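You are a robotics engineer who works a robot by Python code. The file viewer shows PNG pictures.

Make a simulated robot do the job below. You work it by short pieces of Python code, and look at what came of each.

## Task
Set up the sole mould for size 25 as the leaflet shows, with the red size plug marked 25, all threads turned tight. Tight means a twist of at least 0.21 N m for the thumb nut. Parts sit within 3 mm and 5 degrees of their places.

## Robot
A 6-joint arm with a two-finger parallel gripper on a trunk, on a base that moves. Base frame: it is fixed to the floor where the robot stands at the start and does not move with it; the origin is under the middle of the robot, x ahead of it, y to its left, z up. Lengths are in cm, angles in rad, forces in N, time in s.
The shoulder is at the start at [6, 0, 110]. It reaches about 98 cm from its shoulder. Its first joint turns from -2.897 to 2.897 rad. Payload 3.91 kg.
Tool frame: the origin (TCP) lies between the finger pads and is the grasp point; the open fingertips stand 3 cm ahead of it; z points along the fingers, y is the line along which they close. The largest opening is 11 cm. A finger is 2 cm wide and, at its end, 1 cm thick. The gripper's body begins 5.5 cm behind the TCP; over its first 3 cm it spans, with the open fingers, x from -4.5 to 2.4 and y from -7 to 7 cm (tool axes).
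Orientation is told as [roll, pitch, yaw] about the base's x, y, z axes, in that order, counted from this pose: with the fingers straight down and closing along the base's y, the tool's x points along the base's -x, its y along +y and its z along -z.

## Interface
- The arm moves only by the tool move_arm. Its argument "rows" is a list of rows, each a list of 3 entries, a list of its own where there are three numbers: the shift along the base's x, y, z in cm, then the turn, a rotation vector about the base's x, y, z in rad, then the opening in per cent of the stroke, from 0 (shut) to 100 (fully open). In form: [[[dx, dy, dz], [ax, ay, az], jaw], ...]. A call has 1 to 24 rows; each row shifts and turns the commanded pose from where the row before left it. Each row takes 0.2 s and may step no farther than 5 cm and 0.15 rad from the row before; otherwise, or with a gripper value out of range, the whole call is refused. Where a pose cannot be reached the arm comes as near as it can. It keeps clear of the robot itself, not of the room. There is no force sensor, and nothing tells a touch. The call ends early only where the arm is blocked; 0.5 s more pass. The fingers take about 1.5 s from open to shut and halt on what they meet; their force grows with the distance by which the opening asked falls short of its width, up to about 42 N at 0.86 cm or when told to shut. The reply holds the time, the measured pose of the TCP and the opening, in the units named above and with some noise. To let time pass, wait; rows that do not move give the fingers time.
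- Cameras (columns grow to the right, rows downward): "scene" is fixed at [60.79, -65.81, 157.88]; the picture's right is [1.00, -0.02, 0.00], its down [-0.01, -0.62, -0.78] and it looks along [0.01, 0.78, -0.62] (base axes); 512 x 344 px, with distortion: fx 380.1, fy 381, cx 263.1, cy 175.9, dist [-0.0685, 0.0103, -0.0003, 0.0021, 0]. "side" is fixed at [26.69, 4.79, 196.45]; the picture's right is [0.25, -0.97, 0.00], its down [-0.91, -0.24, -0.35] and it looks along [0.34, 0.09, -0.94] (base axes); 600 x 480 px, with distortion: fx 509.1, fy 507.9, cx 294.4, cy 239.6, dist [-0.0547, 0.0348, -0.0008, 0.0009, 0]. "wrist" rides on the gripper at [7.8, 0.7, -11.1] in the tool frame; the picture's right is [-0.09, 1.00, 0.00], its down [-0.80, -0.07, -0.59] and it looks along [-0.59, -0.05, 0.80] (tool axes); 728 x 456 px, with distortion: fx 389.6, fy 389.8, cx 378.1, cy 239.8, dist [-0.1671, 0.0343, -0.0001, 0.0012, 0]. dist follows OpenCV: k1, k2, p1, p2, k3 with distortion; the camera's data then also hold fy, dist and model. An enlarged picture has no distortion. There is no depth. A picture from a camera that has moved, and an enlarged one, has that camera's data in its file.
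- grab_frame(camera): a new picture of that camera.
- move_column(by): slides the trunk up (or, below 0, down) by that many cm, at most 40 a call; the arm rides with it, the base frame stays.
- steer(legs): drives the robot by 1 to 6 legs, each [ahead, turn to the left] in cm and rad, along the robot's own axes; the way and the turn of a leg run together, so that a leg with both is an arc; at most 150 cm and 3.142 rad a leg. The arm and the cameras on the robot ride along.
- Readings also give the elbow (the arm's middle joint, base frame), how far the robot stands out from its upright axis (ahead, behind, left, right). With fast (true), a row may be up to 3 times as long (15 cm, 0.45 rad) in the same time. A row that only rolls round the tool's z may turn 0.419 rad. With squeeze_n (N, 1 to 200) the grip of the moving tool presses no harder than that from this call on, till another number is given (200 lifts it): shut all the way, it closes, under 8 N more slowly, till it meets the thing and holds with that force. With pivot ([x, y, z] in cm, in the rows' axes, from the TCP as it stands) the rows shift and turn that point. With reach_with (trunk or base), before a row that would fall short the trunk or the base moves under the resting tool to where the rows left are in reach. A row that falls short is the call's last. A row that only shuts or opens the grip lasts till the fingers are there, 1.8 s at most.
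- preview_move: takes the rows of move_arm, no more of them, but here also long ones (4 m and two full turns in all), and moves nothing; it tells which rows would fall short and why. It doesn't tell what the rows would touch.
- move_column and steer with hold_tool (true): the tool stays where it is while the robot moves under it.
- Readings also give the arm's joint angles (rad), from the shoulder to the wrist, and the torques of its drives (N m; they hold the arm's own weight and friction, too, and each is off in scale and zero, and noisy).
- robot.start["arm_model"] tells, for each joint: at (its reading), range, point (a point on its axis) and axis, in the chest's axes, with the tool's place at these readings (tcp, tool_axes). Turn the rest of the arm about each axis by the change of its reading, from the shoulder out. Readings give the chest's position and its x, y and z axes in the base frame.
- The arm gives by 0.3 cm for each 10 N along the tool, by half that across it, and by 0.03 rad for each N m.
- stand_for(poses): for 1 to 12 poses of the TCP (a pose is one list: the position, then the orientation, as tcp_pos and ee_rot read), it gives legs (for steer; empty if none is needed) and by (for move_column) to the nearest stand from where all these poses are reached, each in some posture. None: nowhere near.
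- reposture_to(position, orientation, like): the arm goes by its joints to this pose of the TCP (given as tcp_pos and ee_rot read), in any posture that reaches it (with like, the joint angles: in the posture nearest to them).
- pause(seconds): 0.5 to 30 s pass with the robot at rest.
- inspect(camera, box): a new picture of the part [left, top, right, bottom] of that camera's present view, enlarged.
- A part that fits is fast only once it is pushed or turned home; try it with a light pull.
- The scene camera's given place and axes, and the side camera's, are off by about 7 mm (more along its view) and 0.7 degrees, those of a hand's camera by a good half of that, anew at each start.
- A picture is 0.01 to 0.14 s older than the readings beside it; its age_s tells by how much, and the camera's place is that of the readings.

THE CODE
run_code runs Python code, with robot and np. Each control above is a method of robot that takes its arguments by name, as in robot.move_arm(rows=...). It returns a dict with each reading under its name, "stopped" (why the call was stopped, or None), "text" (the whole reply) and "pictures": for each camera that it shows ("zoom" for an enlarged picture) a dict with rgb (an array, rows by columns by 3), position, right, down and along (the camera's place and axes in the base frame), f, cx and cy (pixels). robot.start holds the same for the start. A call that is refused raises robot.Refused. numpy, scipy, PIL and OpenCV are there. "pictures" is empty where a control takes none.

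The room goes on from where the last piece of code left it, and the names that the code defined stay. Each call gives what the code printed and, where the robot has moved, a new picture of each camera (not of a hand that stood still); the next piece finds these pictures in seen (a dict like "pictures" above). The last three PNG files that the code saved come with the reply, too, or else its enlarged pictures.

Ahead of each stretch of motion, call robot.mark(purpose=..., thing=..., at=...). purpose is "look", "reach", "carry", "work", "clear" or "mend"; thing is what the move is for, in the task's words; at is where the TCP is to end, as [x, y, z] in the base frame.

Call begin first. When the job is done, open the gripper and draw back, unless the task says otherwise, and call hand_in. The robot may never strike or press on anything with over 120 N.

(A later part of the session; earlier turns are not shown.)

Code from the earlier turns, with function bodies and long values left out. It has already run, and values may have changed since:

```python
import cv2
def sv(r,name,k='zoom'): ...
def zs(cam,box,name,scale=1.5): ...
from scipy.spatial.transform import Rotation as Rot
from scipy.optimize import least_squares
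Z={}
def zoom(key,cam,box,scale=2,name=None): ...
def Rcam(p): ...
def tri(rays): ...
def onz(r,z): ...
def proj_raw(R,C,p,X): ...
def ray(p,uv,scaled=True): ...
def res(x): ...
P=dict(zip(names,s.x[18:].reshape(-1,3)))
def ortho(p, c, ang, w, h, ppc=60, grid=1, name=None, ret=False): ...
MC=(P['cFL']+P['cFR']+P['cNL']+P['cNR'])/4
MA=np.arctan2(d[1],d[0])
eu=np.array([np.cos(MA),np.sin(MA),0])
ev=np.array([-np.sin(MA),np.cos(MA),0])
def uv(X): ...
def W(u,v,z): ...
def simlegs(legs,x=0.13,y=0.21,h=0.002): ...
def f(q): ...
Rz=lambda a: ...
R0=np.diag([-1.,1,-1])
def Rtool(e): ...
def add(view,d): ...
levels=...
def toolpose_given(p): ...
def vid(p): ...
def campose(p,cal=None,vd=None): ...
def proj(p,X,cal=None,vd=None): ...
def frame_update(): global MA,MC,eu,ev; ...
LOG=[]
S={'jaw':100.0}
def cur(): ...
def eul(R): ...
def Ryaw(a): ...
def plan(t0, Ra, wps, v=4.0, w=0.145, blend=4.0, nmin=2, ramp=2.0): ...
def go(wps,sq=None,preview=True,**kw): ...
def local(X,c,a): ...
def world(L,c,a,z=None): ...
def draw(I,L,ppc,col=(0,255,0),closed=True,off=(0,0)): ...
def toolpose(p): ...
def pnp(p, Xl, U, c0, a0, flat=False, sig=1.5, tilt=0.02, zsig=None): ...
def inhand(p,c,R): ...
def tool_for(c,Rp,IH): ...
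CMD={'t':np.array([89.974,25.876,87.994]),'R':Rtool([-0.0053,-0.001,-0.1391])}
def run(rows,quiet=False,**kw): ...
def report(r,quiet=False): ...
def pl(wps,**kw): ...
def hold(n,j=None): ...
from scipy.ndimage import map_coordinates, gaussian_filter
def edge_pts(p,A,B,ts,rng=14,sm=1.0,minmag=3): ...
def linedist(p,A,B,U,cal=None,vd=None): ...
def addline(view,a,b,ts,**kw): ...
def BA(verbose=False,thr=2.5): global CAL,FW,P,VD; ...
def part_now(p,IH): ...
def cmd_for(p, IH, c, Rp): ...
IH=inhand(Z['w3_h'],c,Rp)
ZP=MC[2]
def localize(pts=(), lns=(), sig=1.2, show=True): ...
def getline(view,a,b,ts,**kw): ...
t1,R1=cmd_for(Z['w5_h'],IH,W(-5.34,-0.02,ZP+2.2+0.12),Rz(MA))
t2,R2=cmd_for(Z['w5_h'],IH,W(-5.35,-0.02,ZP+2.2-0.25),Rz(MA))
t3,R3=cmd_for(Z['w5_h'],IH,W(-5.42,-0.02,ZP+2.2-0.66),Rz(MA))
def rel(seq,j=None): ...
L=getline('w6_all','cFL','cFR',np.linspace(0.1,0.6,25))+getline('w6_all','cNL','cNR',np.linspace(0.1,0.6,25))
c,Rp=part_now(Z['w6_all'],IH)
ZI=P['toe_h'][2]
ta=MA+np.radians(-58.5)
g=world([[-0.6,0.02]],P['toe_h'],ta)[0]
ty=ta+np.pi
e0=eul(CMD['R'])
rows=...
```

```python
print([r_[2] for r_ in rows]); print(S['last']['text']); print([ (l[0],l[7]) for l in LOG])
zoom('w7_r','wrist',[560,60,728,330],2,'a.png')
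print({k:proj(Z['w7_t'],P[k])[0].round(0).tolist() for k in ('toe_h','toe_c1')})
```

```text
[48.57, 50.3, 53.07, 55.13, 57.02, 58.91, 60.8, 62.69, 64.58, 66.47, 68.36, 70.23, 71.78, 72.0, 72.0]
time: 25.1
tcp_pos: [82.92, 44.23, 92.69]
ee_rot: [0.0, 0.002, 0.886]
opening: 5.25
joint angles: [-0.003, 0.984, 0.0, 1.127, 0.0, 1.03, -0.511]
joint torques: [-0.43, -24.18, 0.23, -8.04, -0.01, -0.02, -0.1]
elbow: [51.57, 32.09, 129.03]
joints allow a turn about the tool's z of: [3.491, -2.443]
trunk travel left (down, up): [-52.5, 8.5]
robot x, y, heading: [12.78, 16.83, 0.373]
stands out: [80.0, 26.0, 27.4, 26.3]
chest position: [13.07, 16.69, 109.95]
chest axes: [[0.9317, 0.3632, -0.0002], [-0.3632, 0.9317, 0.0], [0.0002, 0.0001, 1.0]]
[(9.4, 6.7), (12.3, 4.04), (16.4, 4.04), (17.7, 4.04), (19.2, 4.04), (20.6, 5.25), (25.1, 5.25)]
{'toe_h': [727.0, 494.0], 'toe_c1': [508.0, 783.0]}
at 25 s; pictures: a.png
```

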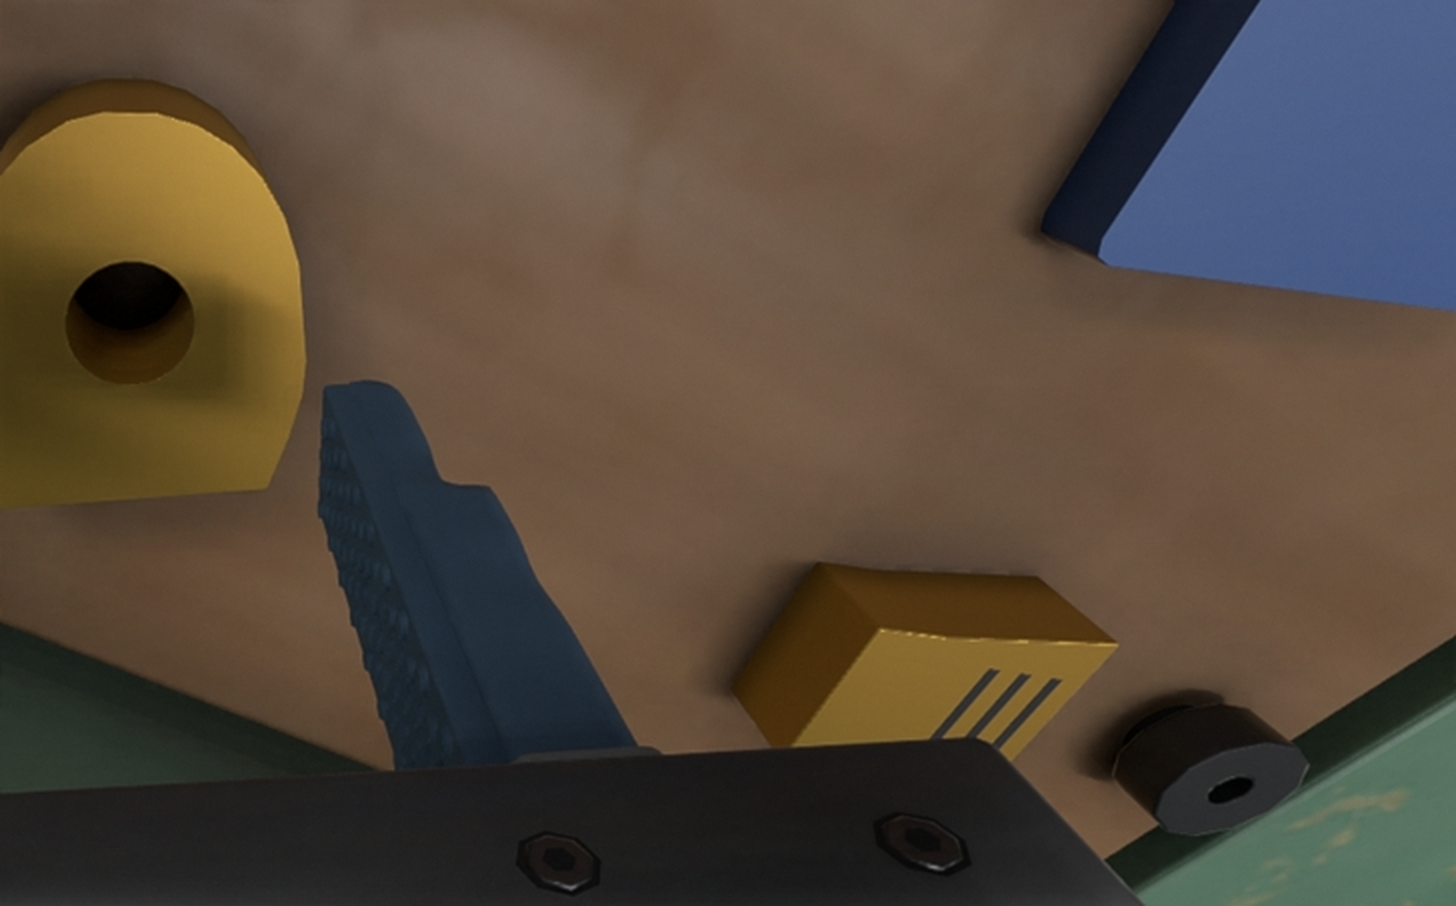

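```python
def circfit(p,c,r,rng=0.15,angs=None,sm=1.0,sign=0,show=True,fixr=False,name=None):
    # horizontal circle at height c[2]; radial edge search, robust fit
    img=gaussian_filter(p['rgb'].astype(float),(sm,sm,0)); q=dict(p);q['scale']=1
    c=np.array(c,float)
    angs=np.linspace(0,2*np.pi,72,endpoint=False) if angs is None else angs
    for it in range(3):
        k=np.linspace(-rng,rng,61); pts=[];ws=[]
        for a in angs:
            d=np.array([np.cos(a),np.sin(a),0]); u=proj(q,c+(r+k)[:,None]*d)
            if u.min()<1 or u[:,0].max()>img.shape[1]-2 or u[:,1].max()>img.shape[0]-2: continue
            pr=np.stack([map_coordinates(img[...,ch],[u[:,1],u[:,0]],order=1) for ch in range(3)],1)
            gr=np.gradient(pr,axis=0); gm=np.linalg.norm(gr,axis=1)
            if sign: gm=gm*(np.sign(gr.sum(1))==sign)
            i=gm.argmax()
            if i<2 or i>58: continue
            w=np.clip(gm[max(0,i-3):i+4]-0.6*gm[i],0,None); kk=(w*k[max(0,i-3):i+4]).sum()/w.sum()
            pts.append(c[:2]+(r+kk)*d[:2])
        pts=np.array(pts)
        s=least_squares(lambda x:np.r_[np.linalg.norm(pts-x[:2],axis=1)-(r if fixr else x[2]),(x[2]-r)*1e-3],[c[0],c[1],r],loss='cauchy',f_scale=0.008)
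        c[:2]=s.x[:2]; r=r if fixr else s.x[2]; rng=max(rng*0.6,0.05)
    if show: print('circle',c,'uv',uv(c)[:2],'r',round(r,3),'inl',(np.abs(s.fun[:-1])<0.015).sum(),'/',len(angs))
    return c,r
c_,r_=circfit(Z['w7_t'],onz(ray(Z['w7_t'],(720,476)),ZI),1.05)
pxh=proj(Z['w7_t'],c_)[0]; print(pxh)
add('w7_t',{'toe_h':tuple(pxh),'toe_c1':(502,770),'toe_c2':(937,737)}); add('side_b',{'toe_c2':(64,276)}); Z['w7_t']['sig']=1.5
add('w7_r',{'m3':(880,628),'m4':(1118,644),'m3b':(820,562),'m4b':(1038,576),'nut2':(1230,790)}); Z['w7_r']['sig']=2
levels[3].append('toe_c2')
BA()
ZI=P['toe_h'][2]; tcn=P['toe_h'].copy(); d=P['toe_c1']-P['toe_c2']; ta=np.arctan2(d[1],d[0])-np.pi/2; print(tcn,ta)
px=[(502,770),(459,606),(443,459),(452,378),(476,305),(510,243),(557,195),(620,154),(681,139),(762,141),(826,160),(883,195),(930,242),(964,304),(988,379),(999,536),(993,594),(937,737)]
TOE=local([onz(ray(Z['w7_t'],u),ZI) for u in px],tcn,ta); print(TOE)
I1=ortho(Z['w1_a'],W(5.5,0,MC[2]),MA,9,7,120);I2=ortho(Z['wrist_base'],W(5.5,0,MC[2]),MA,9,7,120);I3=ortho(Z['side_base2'],W(5.5,0,MC[2]),MA,9,7,120)
for I,n in zip((I1,I2,I3),'abc'): draw(I,TOE+[5.8-5.5,-0.07],120); I.save(n+'.png')
```

```text
circle [82.255 43.507 86.255] uv [-31.846  31.448] r 1.035 inl 71 / 72
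[719.422 477.513]
cost 57.0 n 362 p 169 fw 0.972
wrist cal [-0.406  -0.1071  0.606   0.0004 -0.      0.0031] sd [0.0256 0.029  0.0416 0.0014 0.0012 0.0012] sd pt0 [0.0403 0.0389 0.0631]
  view [ 36.15   3.32 124.51] [-0.009   0.0801  0.0079  0.0005  0.0002 -0.0001]
  view [ 45.43  33.04 124.46] [-0.0143 -0.0118  0.0171 -0.0011  0.0006  0.0012]
  view [ 63.23   1.02 103.28] [ 0.0336 -0.0335 -0.013   0.0001 -0.0009  0.0006]
  view [ 77.36  38.4  103.78] [ 0.0143  0.0583  0.0831  0.0027  0.0005 -0.0014]
  view [ 82.43  26.87 103.83] [-0.0218 -0.0423 -0.009  -0.0007  0.0003  0.0004]
plate 29.975 16.911 [63.017  3.07  86.839] -1.2357284843982312 {'sF': [-3.006, 5.779, 89.319], 'sN': [-3.016, -5.797, 89.337], 'dF': [11.741, 3.036, 88.862], 'dN': [11.747, -2.954, 88.864]}
[82.3   43.646 86.238] -2.2528043107665843
[[-3.256  2.727]
 [-1.185  2.887]
 [ 0.446  2.786]
 [ 1.259  2.559]
 [ 1.941  2.213]
 [ 2.482  1.804]
 [ 2.87   1.307]
 [ 3.173  0.686]
 [ 3.251  0.118]
 [ 3.168 -0.618]
 [ 2.953 -1.194]
 [ 2.601 -1.711]
 [ 2.14  -2.146]
 [ 1.534 -2.472]
 [ 0.78  -2.716]
 [-0.893 -2.861]
 [-1.551 -2.813]
 [-3.26  -2.22 ]]
at 25 s; pictures: a.png, b.png, c.png
```

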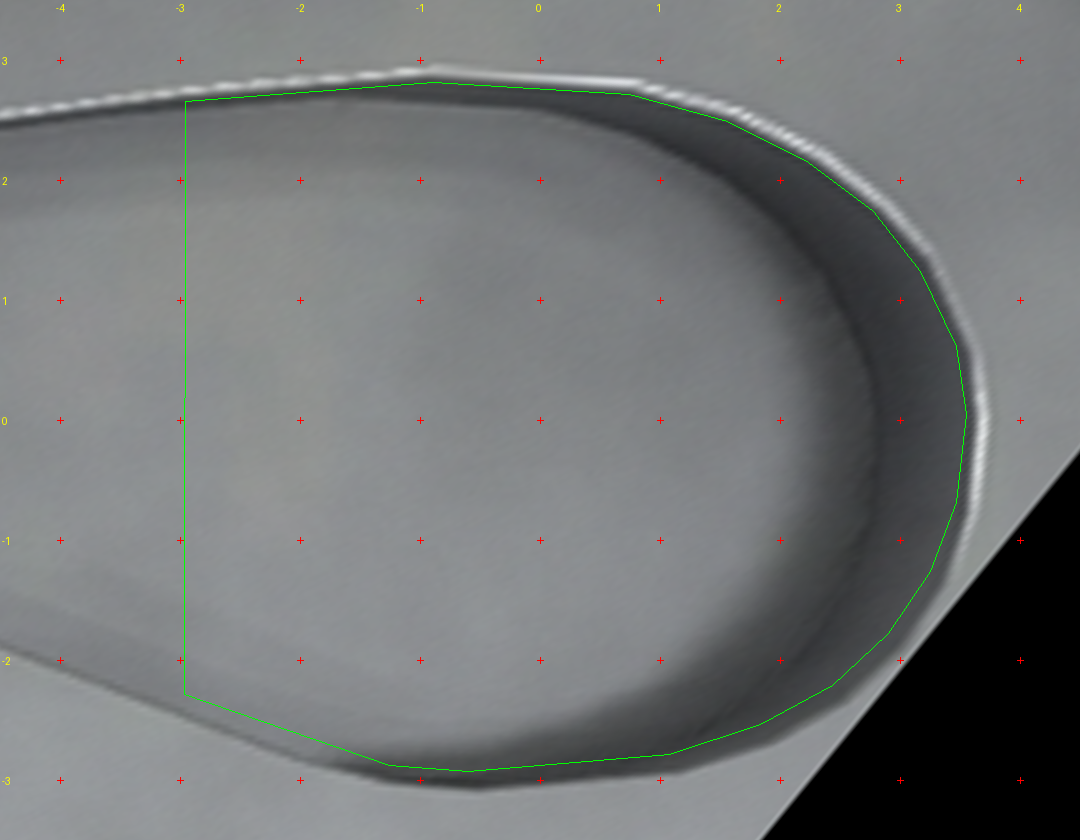

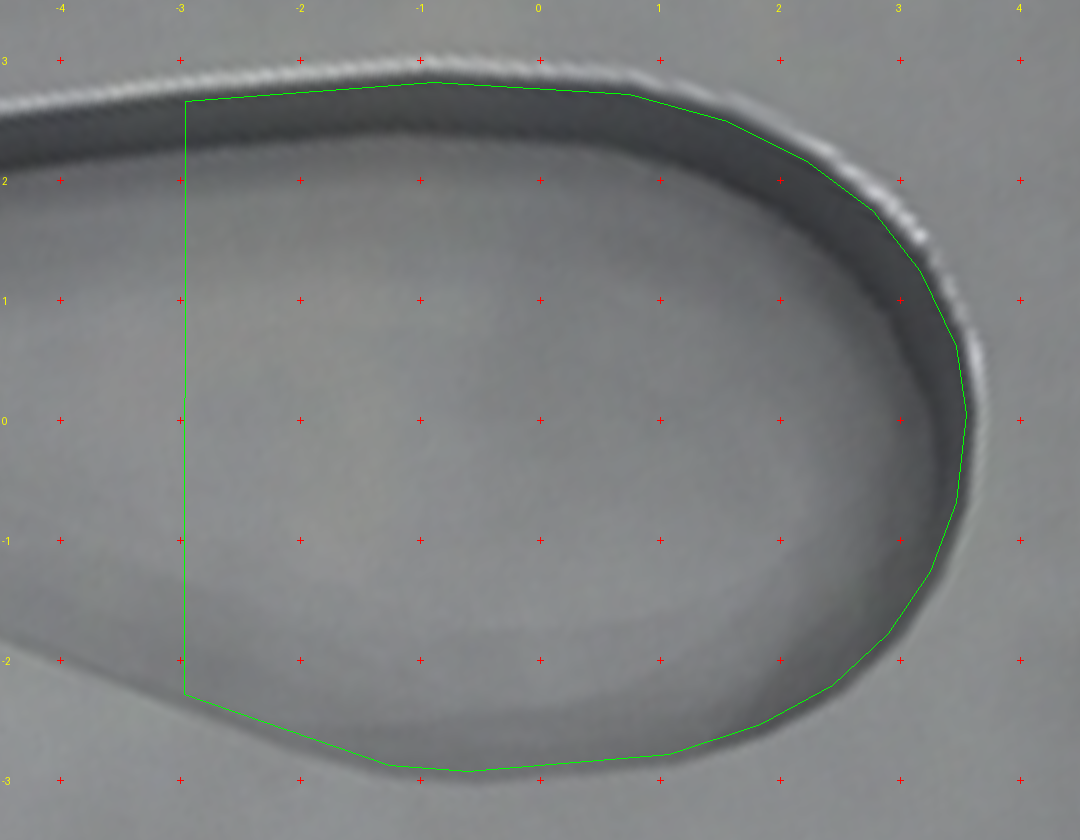

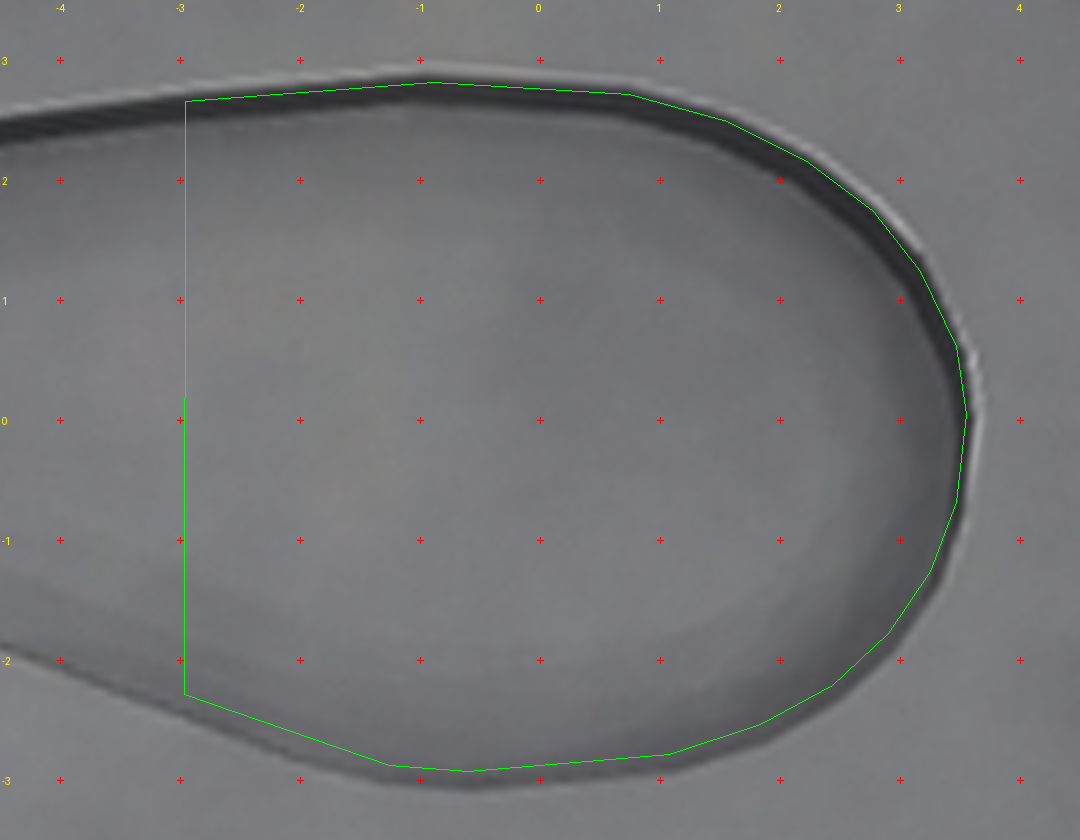

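```python
_plan=plan
def plan(t0,Ra,wps,jaws=None,**kw):
    # opening changes in whole steps: jaws = [(row index, value),...]
    rows=_plan(t0,Ra,[(a,b,S['jaw']) for a,b,*_ in wps],**kw)
    for i,j in (jaws or []):
        i=int(round(i*len(rows))) if isinstance(i,float) else i
        for r_ in rows[i:]: r_[2]=j
    return rows
ZT=P['hcAb'][2]
g=world([[-0.55,0.02]],tcn,ta)[0]; ty=ta+np.pi; ty=(ty+np.pi)%(2*np.pi)-np.pi
off=toolpose(Z['w7_t'])[0]-CMD['t']; print(off,g,ty)
e0=eul(CMD['R'])
r=run([[[0,0,0],[0,0,0],68]])
if r['opening']>7.0:
    tg=np.array([g[0],g[1],ZT+4.05])-off*[1,1,0.3]
    rows=pl([(tg+[0,0,2.5],[0,0,ty]),(tg,[0,0,ty])],v=2.0)+hold(1)+[[[0,0,0],[0,0,0],0]]
    r=run(rows)
    zoom('w8_t','wrist',[270,80,510,290],2,'a.png')
```

```text
[ 0.107 -0.09   0.194] [82.662 44.061 86.238] 0.8887883428232088
t 25.9 tcp [82.82, 44.24, 92.73] [0.0, 0.002, 0.886] | cam [82.723 44.123 92.672] [0.0013, 0.0022, 0.8843] open 7.46 stopped None
   meas-cmd [ 0.014 -0.018  0.172] [-0.0009, 0.0024, -0.0004] q [-0.003, 0.984, 0.0, 1.126, 0.0, 1.033, -0.511] tau [-0.27, -24.42, 0.3, -7.93, -0.08, -0.03, -0.08]
t 28.8 tcp [82.48, 44.13, 88.08] [0.0, 0.002, 0.893] | cam [82.499 44.106 88.108] [0.0024, 0.0039, 0.8936] open 5.73 stopped None
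   meas-cmd [-0.057 -0.046  0.129] [-0.0015, 0.0044, 0.0048] q [-0.005, 1.04, 0.0, 1.15, 0.0, 0.953, -0.517] tau [0.07, -26.66, 0.71, -8.14, 0.17, -0.33, -0.21]
at 29 s; pictures: scene, wrist, side, a.png
```

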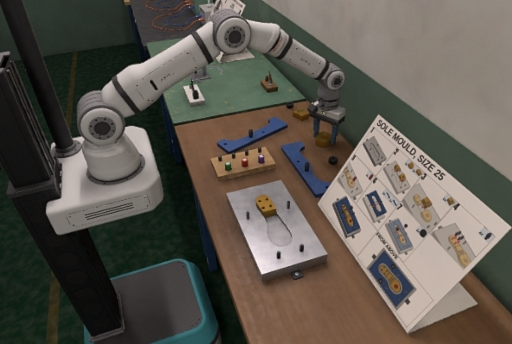

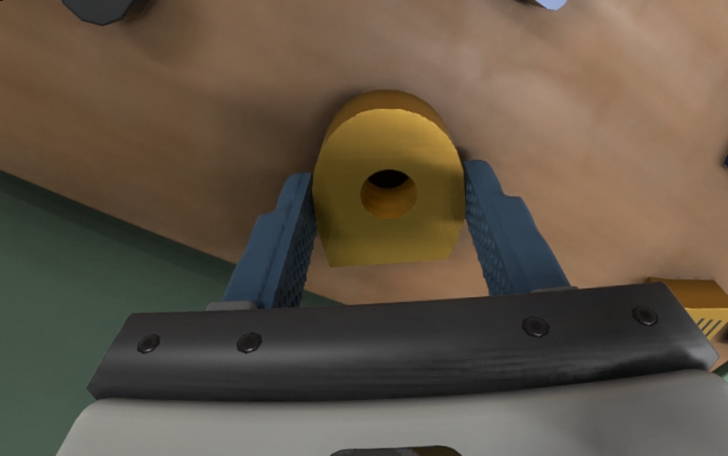

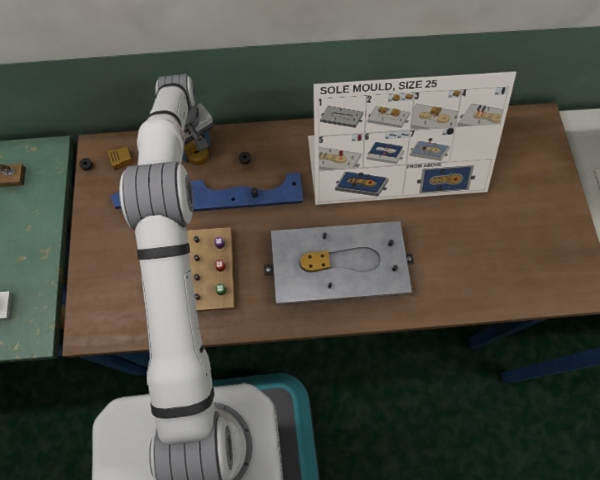

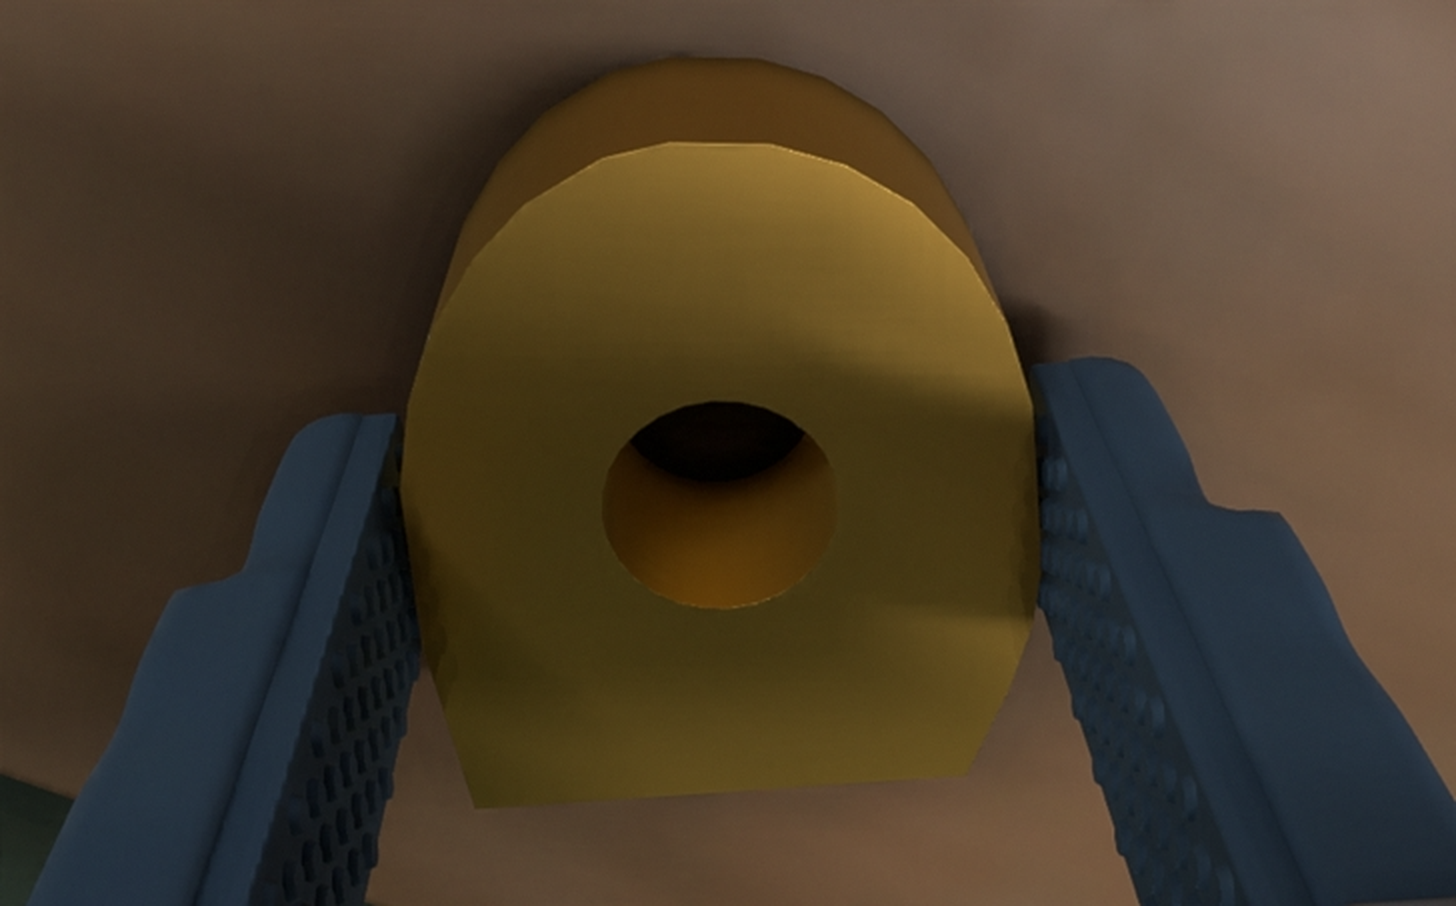

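```python
c_,r_=circfit(Z['w8_t'],onz(ray(Z['w8_t'],(720,509)),ZI),1.04)
TX=np.c_[np.vstack([TOE[[0,17,8,9,10,11,7,6,14]],[[0,0]]]),np.zeros(10)]
c,Rp=pnp(Z['w8_t'],TX,[(476,808),(966,774),(669,142),(771,143),(846,165),(913,203),(599,160),(524,205),(1032,404),proj(Z['w8_t'],c_)[0]],tcn,ta,tilt=0.003)
IH=inhand(Z['w8_t'],c,Rp); print(IH[0],Rot.from_matrix(R0@IH[1]).as_euler('xyz'))
ZP=MC[2]
tt,Rt=tool_for(W(5.8,-0.1,ZP+2.22+0.5),Rz(MA),IH); e1=eul(Rt); e0=eul(CMD['R']); print(tt,e1)
OFF=np.array([0.1,-0.08,0.16])
tt=tt-OFF; e1[:2]=0
wps=[(CMD['t']+[0,0,7.5],[0,0,e0[2]+0.03]),(W(-14,9,98),[0,0,e0[2]+0.6*(e1[2]-e0[2])]),(tt+[0,0,5.5],e1),(tt,e1)]
rows=pl(wps,v=4.2,blend=5,ramp=2.5); print(len(rows),robot.preview_move(rows=rows)['text'])
robot.mark(purpose='carry',thing='toe insert',at=[float(tt[0]),float(tt[1]),float(tt[2]-1.2)])
r=run(rows+hold(2))
zoom('w9_all','wrist',[130,0,630,310],2,'a.png');zoom('w9_t','wrist',[270,40,510,290],2,'b.png');
```

```text
circle [82.26  43.839 86.238] uv [-32.174  31.58 ] r 1.049 inl 63 / 72
pnp c [82.254 43.827 86.258] tilt [-0.0022, 0.0025] yaw -2.2399 maxres px 2.9699999999999998
[0.363 0.011 1.851] [ 0.002  0.001 -3.134]
[64.726 -2.091 91.409] [0.002 0.001 1.898]
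17 every row is in reach
t 32.7 tcp [64.55, -2.2, 91.4] [0.002, -0.004, 1.897] | cam [64.505 -2.334 91.401] [0.0018, -0.0003, 1.8957] open 5.73 stopped None
   meas-cmd [-0.121 -0.324  0.152] [-0.0003, 0.0018, -0.0021] q [0.801, 0.625, 0.0, 1.911, 0.003, 0.609, -2.328] tau [-0.84, -20.97, 0.46, -7.15, -0.11, -0.06, -0.09]
at 33 s; pictures: scene, wrist, side, a.png, b.png
```

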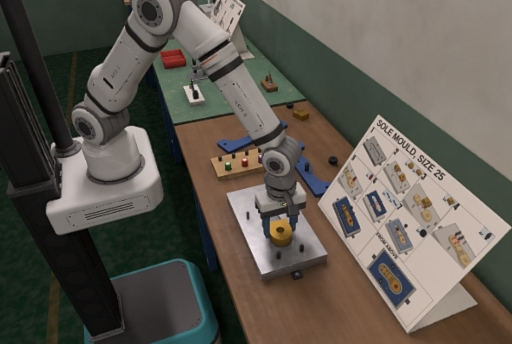

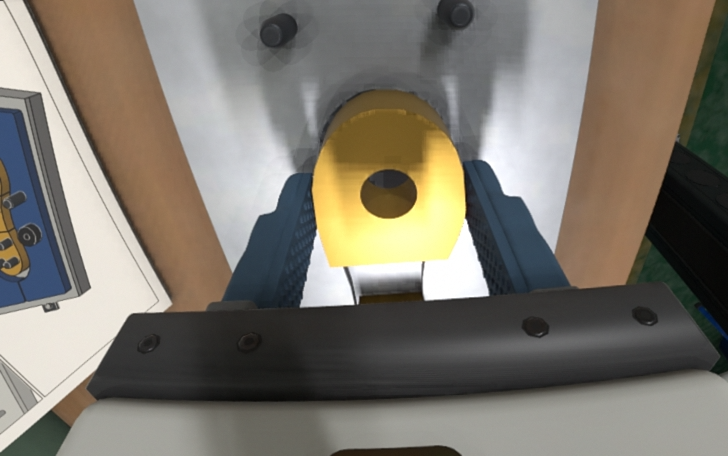

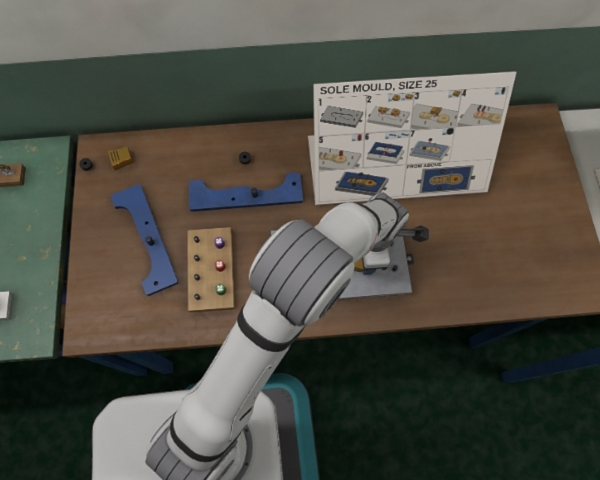

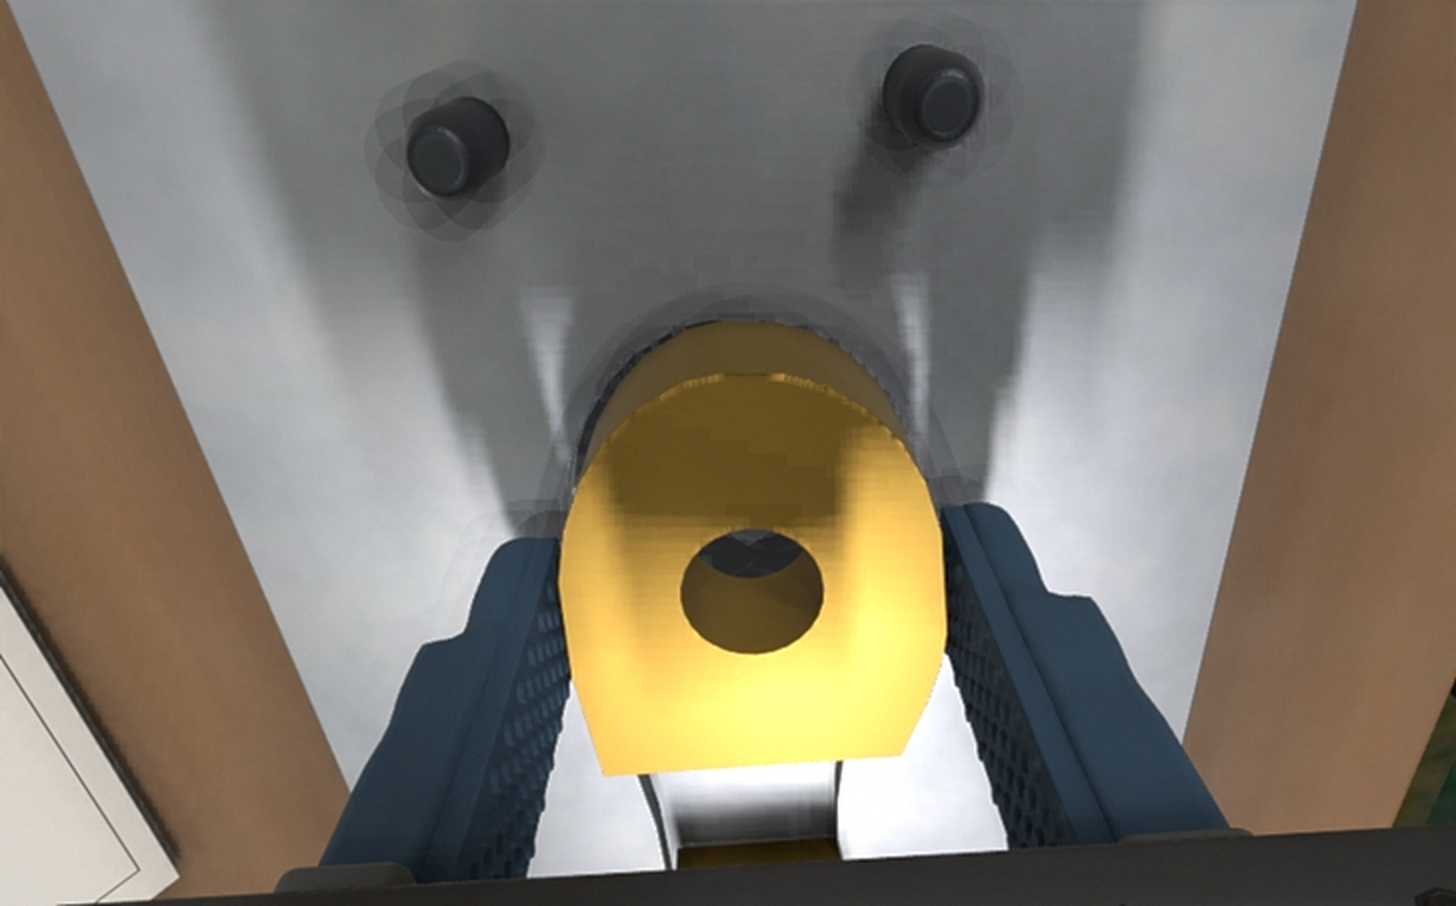

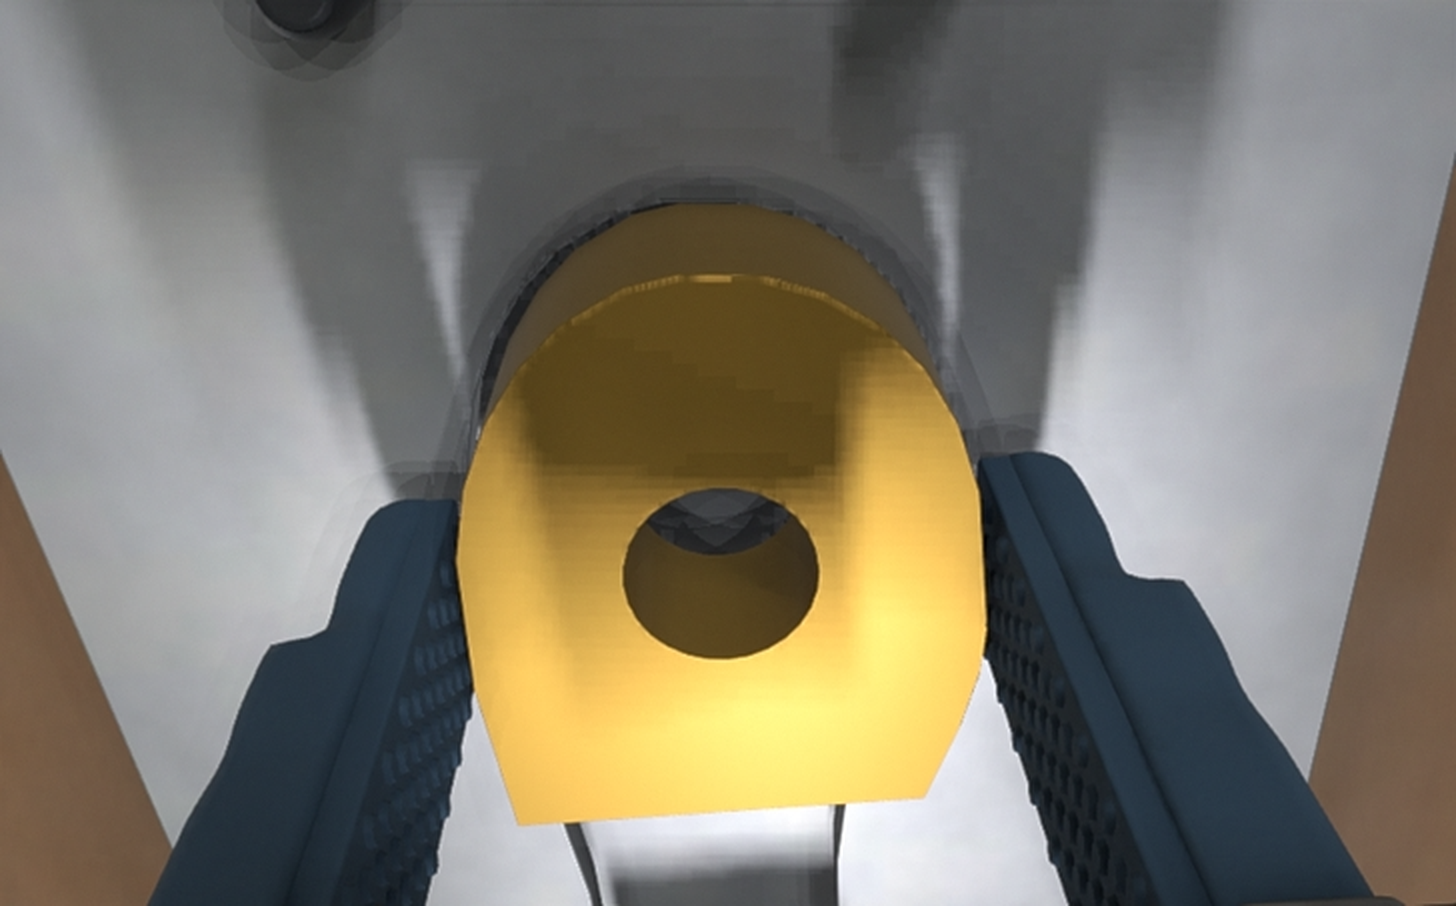

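```python
zoom('w9_d','wrist',[245,0,490,110],2,'a.png')
cF,_=circfit(Z['w9_all'],onz(ray(Z['w9_all'],(440,161)),P['dF'][2]),0.31,rng=0.08)
cN,_=circfit(Z['w9_all'],onz(ray(Z['w9_all'],(946,107)),P['dN'][2]),0.31,rng=0.08)
print(proj(Z['w9_all'],cF),proj(Z['w9_all'],cN),proj(Z['w9_d'],cF),proj(Z['w9_d'],cN))
add('w9_all',{'dF':(440,161),'dN':(946,107)})
addline('w9_all','cFL','cFR',np.linspace(0.45,0.95,25)); addline('w9_all','cNL','cNR',np.linspace(0.45,0.95,25))
BA()
c,Rp=part_now(Z['w9_t'],IH); print(uv(c),Rot.from_matrix(Rp@Rz(-MA)).as_rotvec(),'gap',c[2]-2.22-MC[2]); print(proj(Z['w9_t'],c+TX@Rp.T).round(0).tolist())
print(toolpose(Z['w9_t'])[0]-CMD['t'])
I=ortho(Z['w9_t'],W(5.5,0,MC[2]),MA,9,7,120); draw(I,TOE+[5.8-5.5,-0.1],120); I.save('b.png')
```

```text
circle [69.613 -7.133 88.862] uv [11.804  2.874] r 0.358 inl 45 / 72
circle [63.911 -9.09  88.864] uv [11.777 -3.154] r 0.334 inl 42 / 72
[[436.879 159.239]] [[951.027 105.656]] [[169.867 338.083]] [[1285.434  221.822]]
w9_all cFL cFR 20 / 22 [6.5 7.1 8.  8.9]
w9_all cNL cNR 19 / 20 [5.5 5.9 7.  8.5]
cost 60.8 n 380 p 175 fw 0.973
wrist cal [-0.4133 -0.1056  0.5996  0.0003  0.      0.0025] sd [0.025  0.028  0.0409 0.0013 0.0011 0.0011] sd pt0 [0.0365 0.0369 0.0575]
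  view [ 36.15   3.32 124.51] [-0.0309  0.0759  0.0104  0.0004  0.0006 -0.0003]
  view [ 45.43  33.04 124.46] [-0.0218 -0.011   0.0213 -0.0011  0.0007  0.0011]
  view [ 63.23   1.02 103.28] [ 0.0025 -0.0507 -0.0203  0.0002 -0.0009  0.0006]
  view [ 66.37  -9.94 102.55] [ 0.0694  0.0457  0.0166  0.0004 -0.      0.0001]
  view [ 77.36  38.4  103.78] [ 0.0184  0.0533  0.0727  0.0025  0.0004 -0.0016]
  view [ 82.43  26.87 103.83] [-0.0259 -0.0603 -0.0131 -0.0009  0.0003  0.0003]
m4b [72.806 62.045 83.973] {'w7_r': [1.1, 2.6]}
plate 29.979 16.917 [62.987  3.055 86.828] -1.2362273681248193 {'sF': [-3.003, 5.783, 89.309], 'sN': [-3.015, -5.8, 89.327], 'dF': [11.751, 2.986, 88.862], 'dN': [11.743, -2.974, 88.865]}
[ 5.926 -0.271 89.57 ] [ 0.001  0.    -0.002] gap 0.521338133288026
[[520.0, 826.0], [925.0, 798.0], [682.0, 274.0], [762.0, 276.0], [825.0, 293.0], [880.0, 325.0], [622.0, 289.0], [561.0, 326.0], [980.0, 490.0], [721.0, 578.0]]
[-0.052 -0.273  0.172]
at 33 s; pictures: a.png, b.png
```

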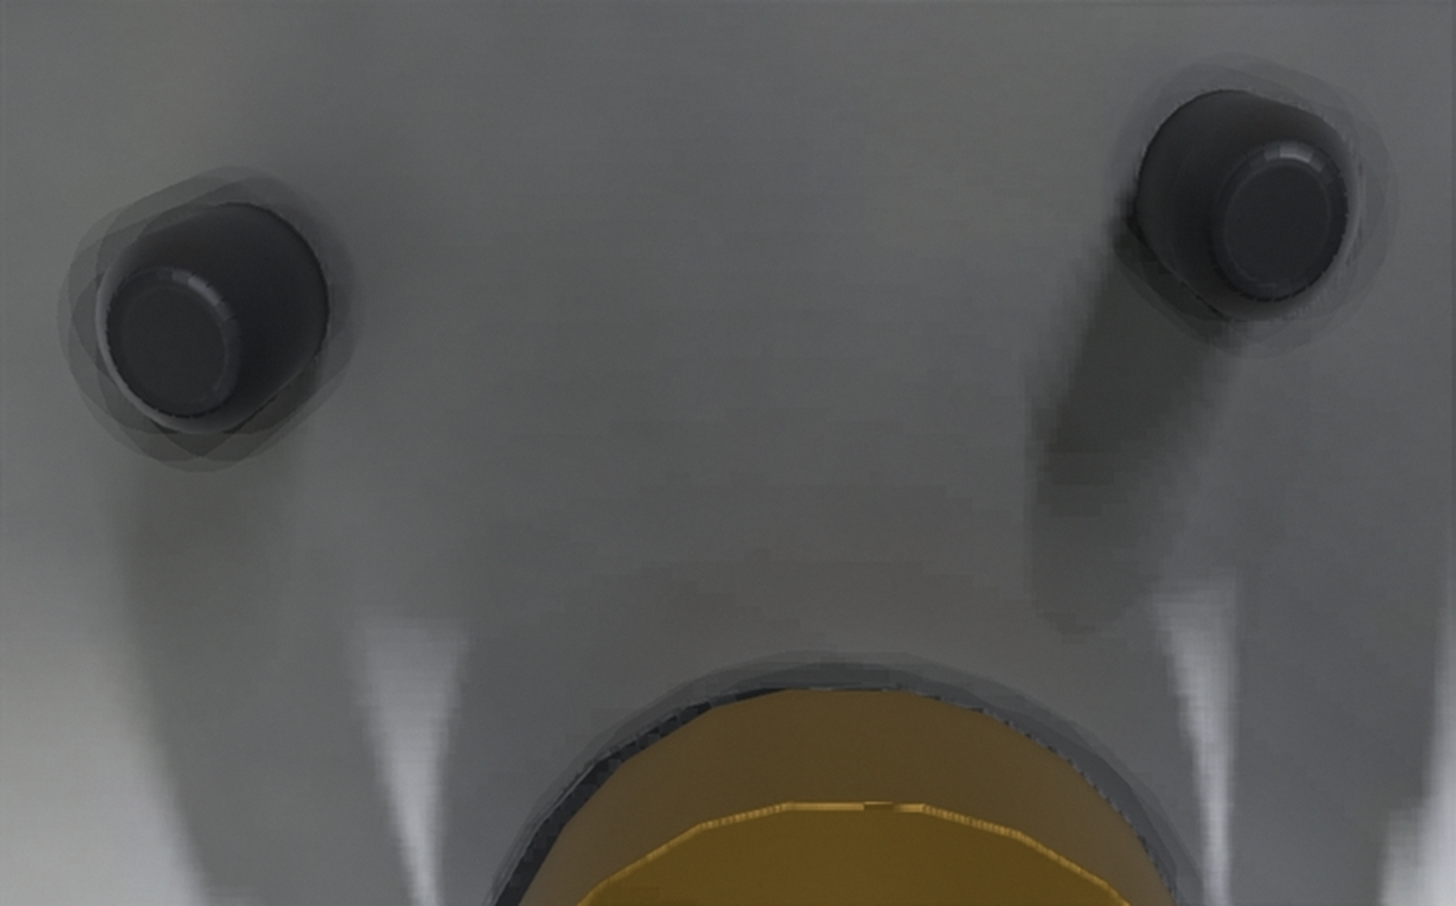

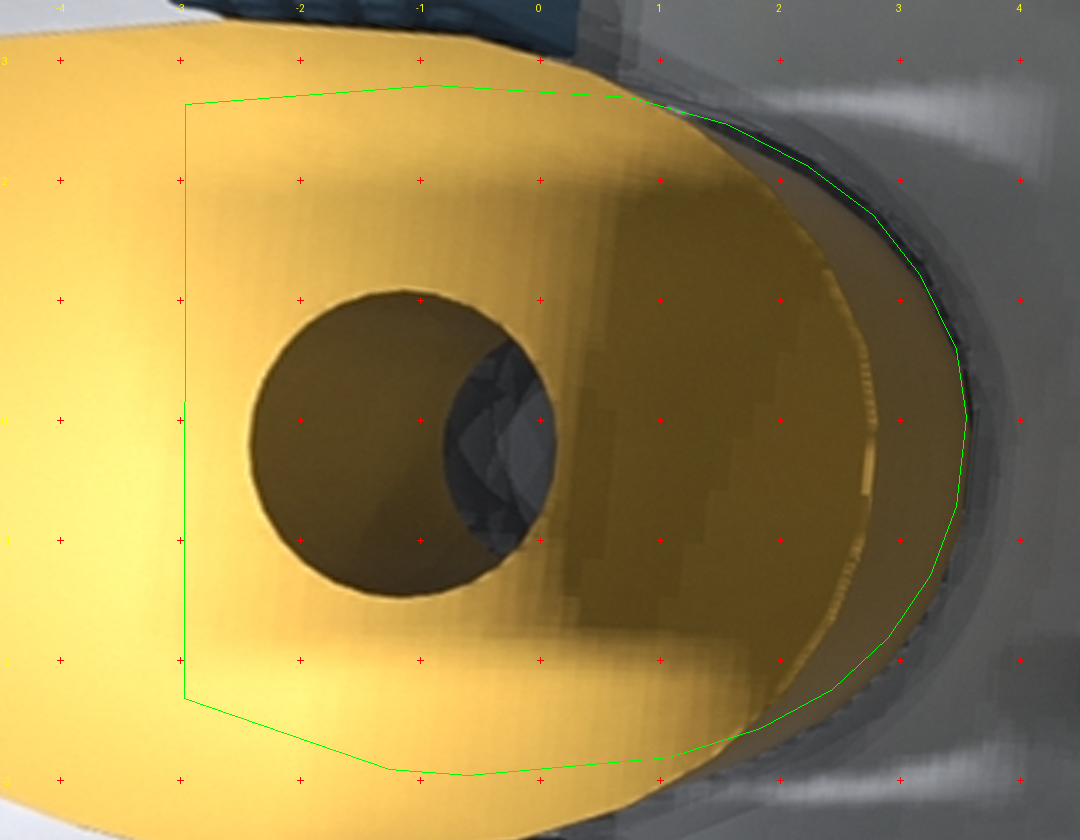

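```python
def track(ref,new,X,half=0.45,srch=0.35,ppc=80):
    X=P[X] if isinstance(X,str) else X
    a=ortho(Z[ref],X,MA,2*half,2*half,ppc,ret=True).astype(np.float32)
    b=ortho(Z[new],X,MA,2*(half+srch),2*(half+srch),ppc,ret=True).astype(np.float32)
    m=cv2.matchTemplate(b,a,cv2.TM_CCOEFF_NORMED); _,mx,_,(i,j)=cv2.minMaxLoc(m)
    def sub(l,c,r): return 0.5*(l-r)/(l-2*c+r)
    di=sub(m[j,i-1],m[j,i],m[j,i+1]) if 0<i<m.shape[1]-1 else 0; dj=sub(m[j-1,i],m[j,i],m[j+1,i]) if 0<j<m.shape[0]-1 else 0
    du=(i+di+a.shape[1]/2-b.shape[1]/2)/ppc; dv=-(j+dj+a.shape[0]/2-b.shape[0]/2)/ppc
    px=proj(Z[new],X+du*eu+dv*ev)[0]
    print('track',round(mx,2),round(du,3),round(dv,3),px.round(1))
    return (new,X,px)
def shift_for(p,IH,c):
    cn,_=part_now(p,IH); return c-cn
ZP=MC[2]
d=shift_for(Z['w9_t'],IH,W(5.78,-0.11,ZP+2.22+0.2)); print(d)
t=CMD['t'].copy();R=CMD['R'].copy()
r=run(rel([(t+d*[0.6,0.6,0.4],R),(t+d,R)])+hold(2))
zoom('w10_all','wrist',[130,0,630,310],2,'a.png')
L=getline('w10_all','cFL','cFR',np.linspace(0.45,0.95,25))+getline('w10_all','cNL','cNR',np.linspace(0.45,0.95,25))
localize([track('w9_all','w10_all',k) for k in('dF','dN')],L)
c,Rp=part_now(Z['w10_all'],IH); print(uv(c),Rot.from_matrix(Rp@Rz(-MA)).as_rotvec(),'gap',c[2]-2.22-MC[2]); print(toolpose(Z['w10_all'])[0]-CMD['t'])
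```

```text
[ 0.104  0.19  -0.321]
t 33.6 tcp [64.62, -2.01, 91.01] [0.003, -0.003, 1.895] | cam [64.712 -2.016 90.926] [0.0017, -0.0009, 1.8945] open 5.73 stopped None
   meas-cmd [-0.018 -0.196 -0.002] [0.0003, 0.0019, -0.0033] q [0.796, 0.632, 0.0, 1.911, 0.003, 0.6, -2.323] tau [-0.38, -20.71, 0.04, -7.33, -0.11, 0.02, -0.23]
w10_all cFL cFR 20 / 21 [1. 1. 1. 1.]
w10_all cNL cNR 20 / 21 [-4.8 -6.  -6.6 -7.5]
track 0.98 -0.027 0.01 [441.9 148.3]
track 0.98 -0.03 0.069 [967.7  90.7]
view delta [-0.024 -0.05   0.099] [0.0, 0.0003, 0.0001] res [-0.5  0.2  0.7 -0.2  0.3  0.2  0.  -0.1  0.1 -0.5 -0.1  0.1]
[ 5.755 -0.096 89.175] [ 0.002  0.001 -0.003] gap 0.12631657087374037
[-0.045 -0.245  0.098]
at 34 s; pictures: scene, wrist, side, a.png
```

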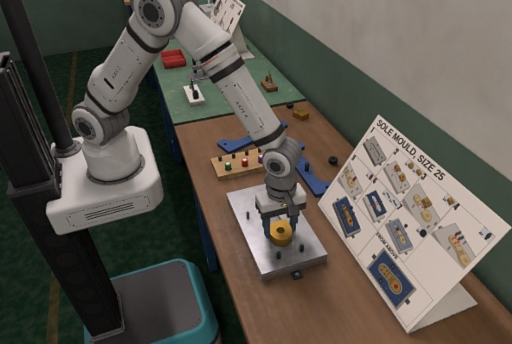

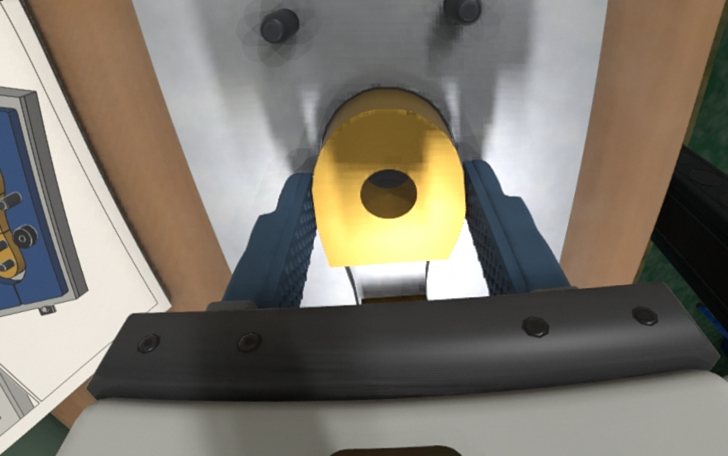

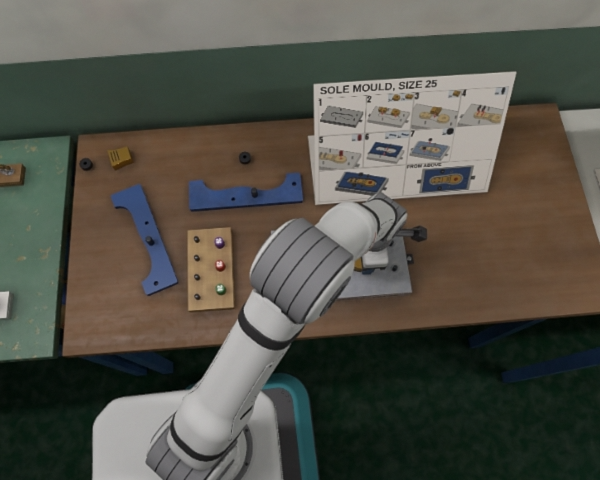

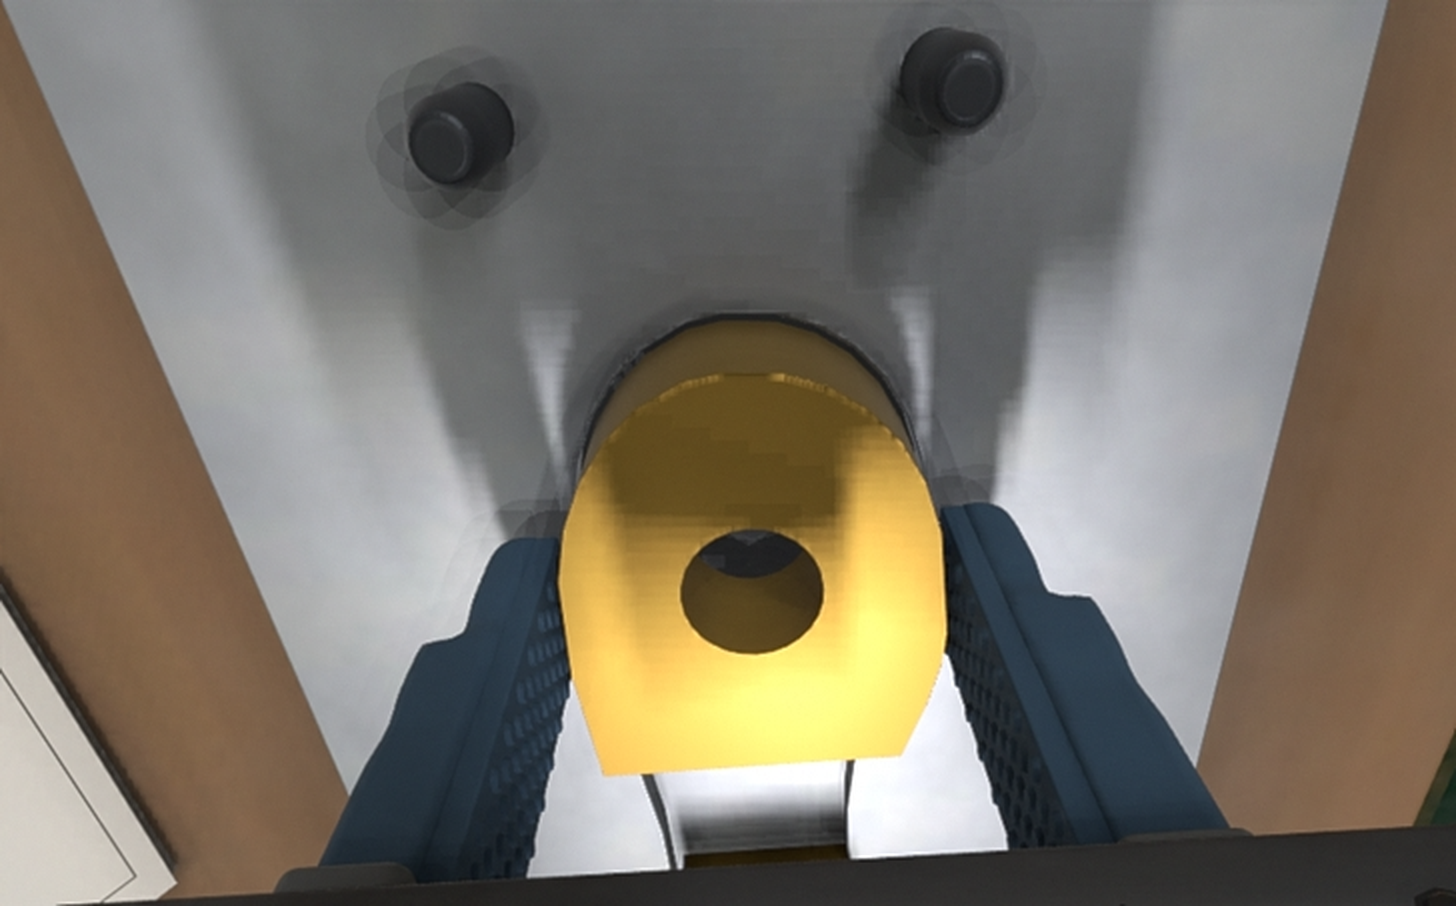

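```python
t=CMD['t'].copy();R=CMD['R'].copy()
r=run(rel([(t+[0,0,-0.25],R),(t+[0,0,-0.5]+0.02*eu,R),(t+[0,0,-0.72]+0.08*eu,R),(t+[0,0,-0.88]+0.1*eu,R)])+hold(2))
zoom('w11_all','wrist',[130,0,630,310],2,'a.png')
L=getline('w11_all','cFL','cFR',np.linspace(0.45,0.95,25))+getline('w11_all','cNL','cNR',np.linspace(0.45,0.95,25))
localize([track('w10_all','w11_all',k) for k in('dF','dN')],L)
c,Rp=part_now(Z['w11_all'],IH); print(uv(c),Rot.from_matrix(Rp@Rz(-MA)).as_rotvec(),'gap',c[2]-2.22-MC[2]); print(toolpose(Z['w11_all'])[0]-CMD['t'])
zoom('side_mid','side',[70,120,170,200],2)
mc=(P['m1']+P['m2']+P['m3']+P['m4'])/4; d=(P['m1']-P['m4'])+(P['m2']-P['m3']); ma=np.arctan2(d[1],d[0])+np.pi/2; print(mc,ma,np.degrees(ma-MA))
print(local([P[k] for k in('m1','m2','m3','m4')],mc,ma))
ortho(Z['side_mid'],mc,ma,8,7,120,name='b.png');
```

```text
t 34.9 tcp [64.85, -2.02, 90.24] [0.0, -0.001, 1.896] | cam [64.731 -2.15  90.379] [-0.0008, 0.0014, 1.894] open 5.73 stopped None
   meas-cmd [-0.032 -0.236  0.331] [-0.0011, -0.0012, -0.0039] q [0.796, 0.648, 0.0, 1.911, 0.0, 0.583, -2.32] tau [-0.57, -20.09, 0.75, -6.13, -0.12, 0.0, -0.06]
w11_all cFL cFR 19 / 20 [-4.1 -4.9 -5.5 -6.5]
w11_all cNL cNR 19 / 21 [1.5 2.  2.6 3.6]
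track 0.99 0.062 0.04 [426.9 160.6]
track 0.99 0.06 -0.016 [983.2  99.7]
view delta [-0.022  0.061 -0.105] [0.0001, 0.001, 0.0005] res [-0.2  0.  -0.6  0.2 -0.  -0.3 -0.3 -0.4 -0.2 -0.2 -0.1  0.2]
[ 5.783 -0.092 88.427] [ 0.    -0.002 -0.003] gap -0.6216298098378559
[-0.069 -0.174  0.229]
[76.122 61.432 86.221] 2.1881074950887403 196.199935301645
[[ 2.408 -2.448]
 [-2.408 -1.728]
 [-2.43   1.839]
 [ 2.43   2.338]]
at 35 s; pictures: scene, wrist, side, a.png, b.png
```

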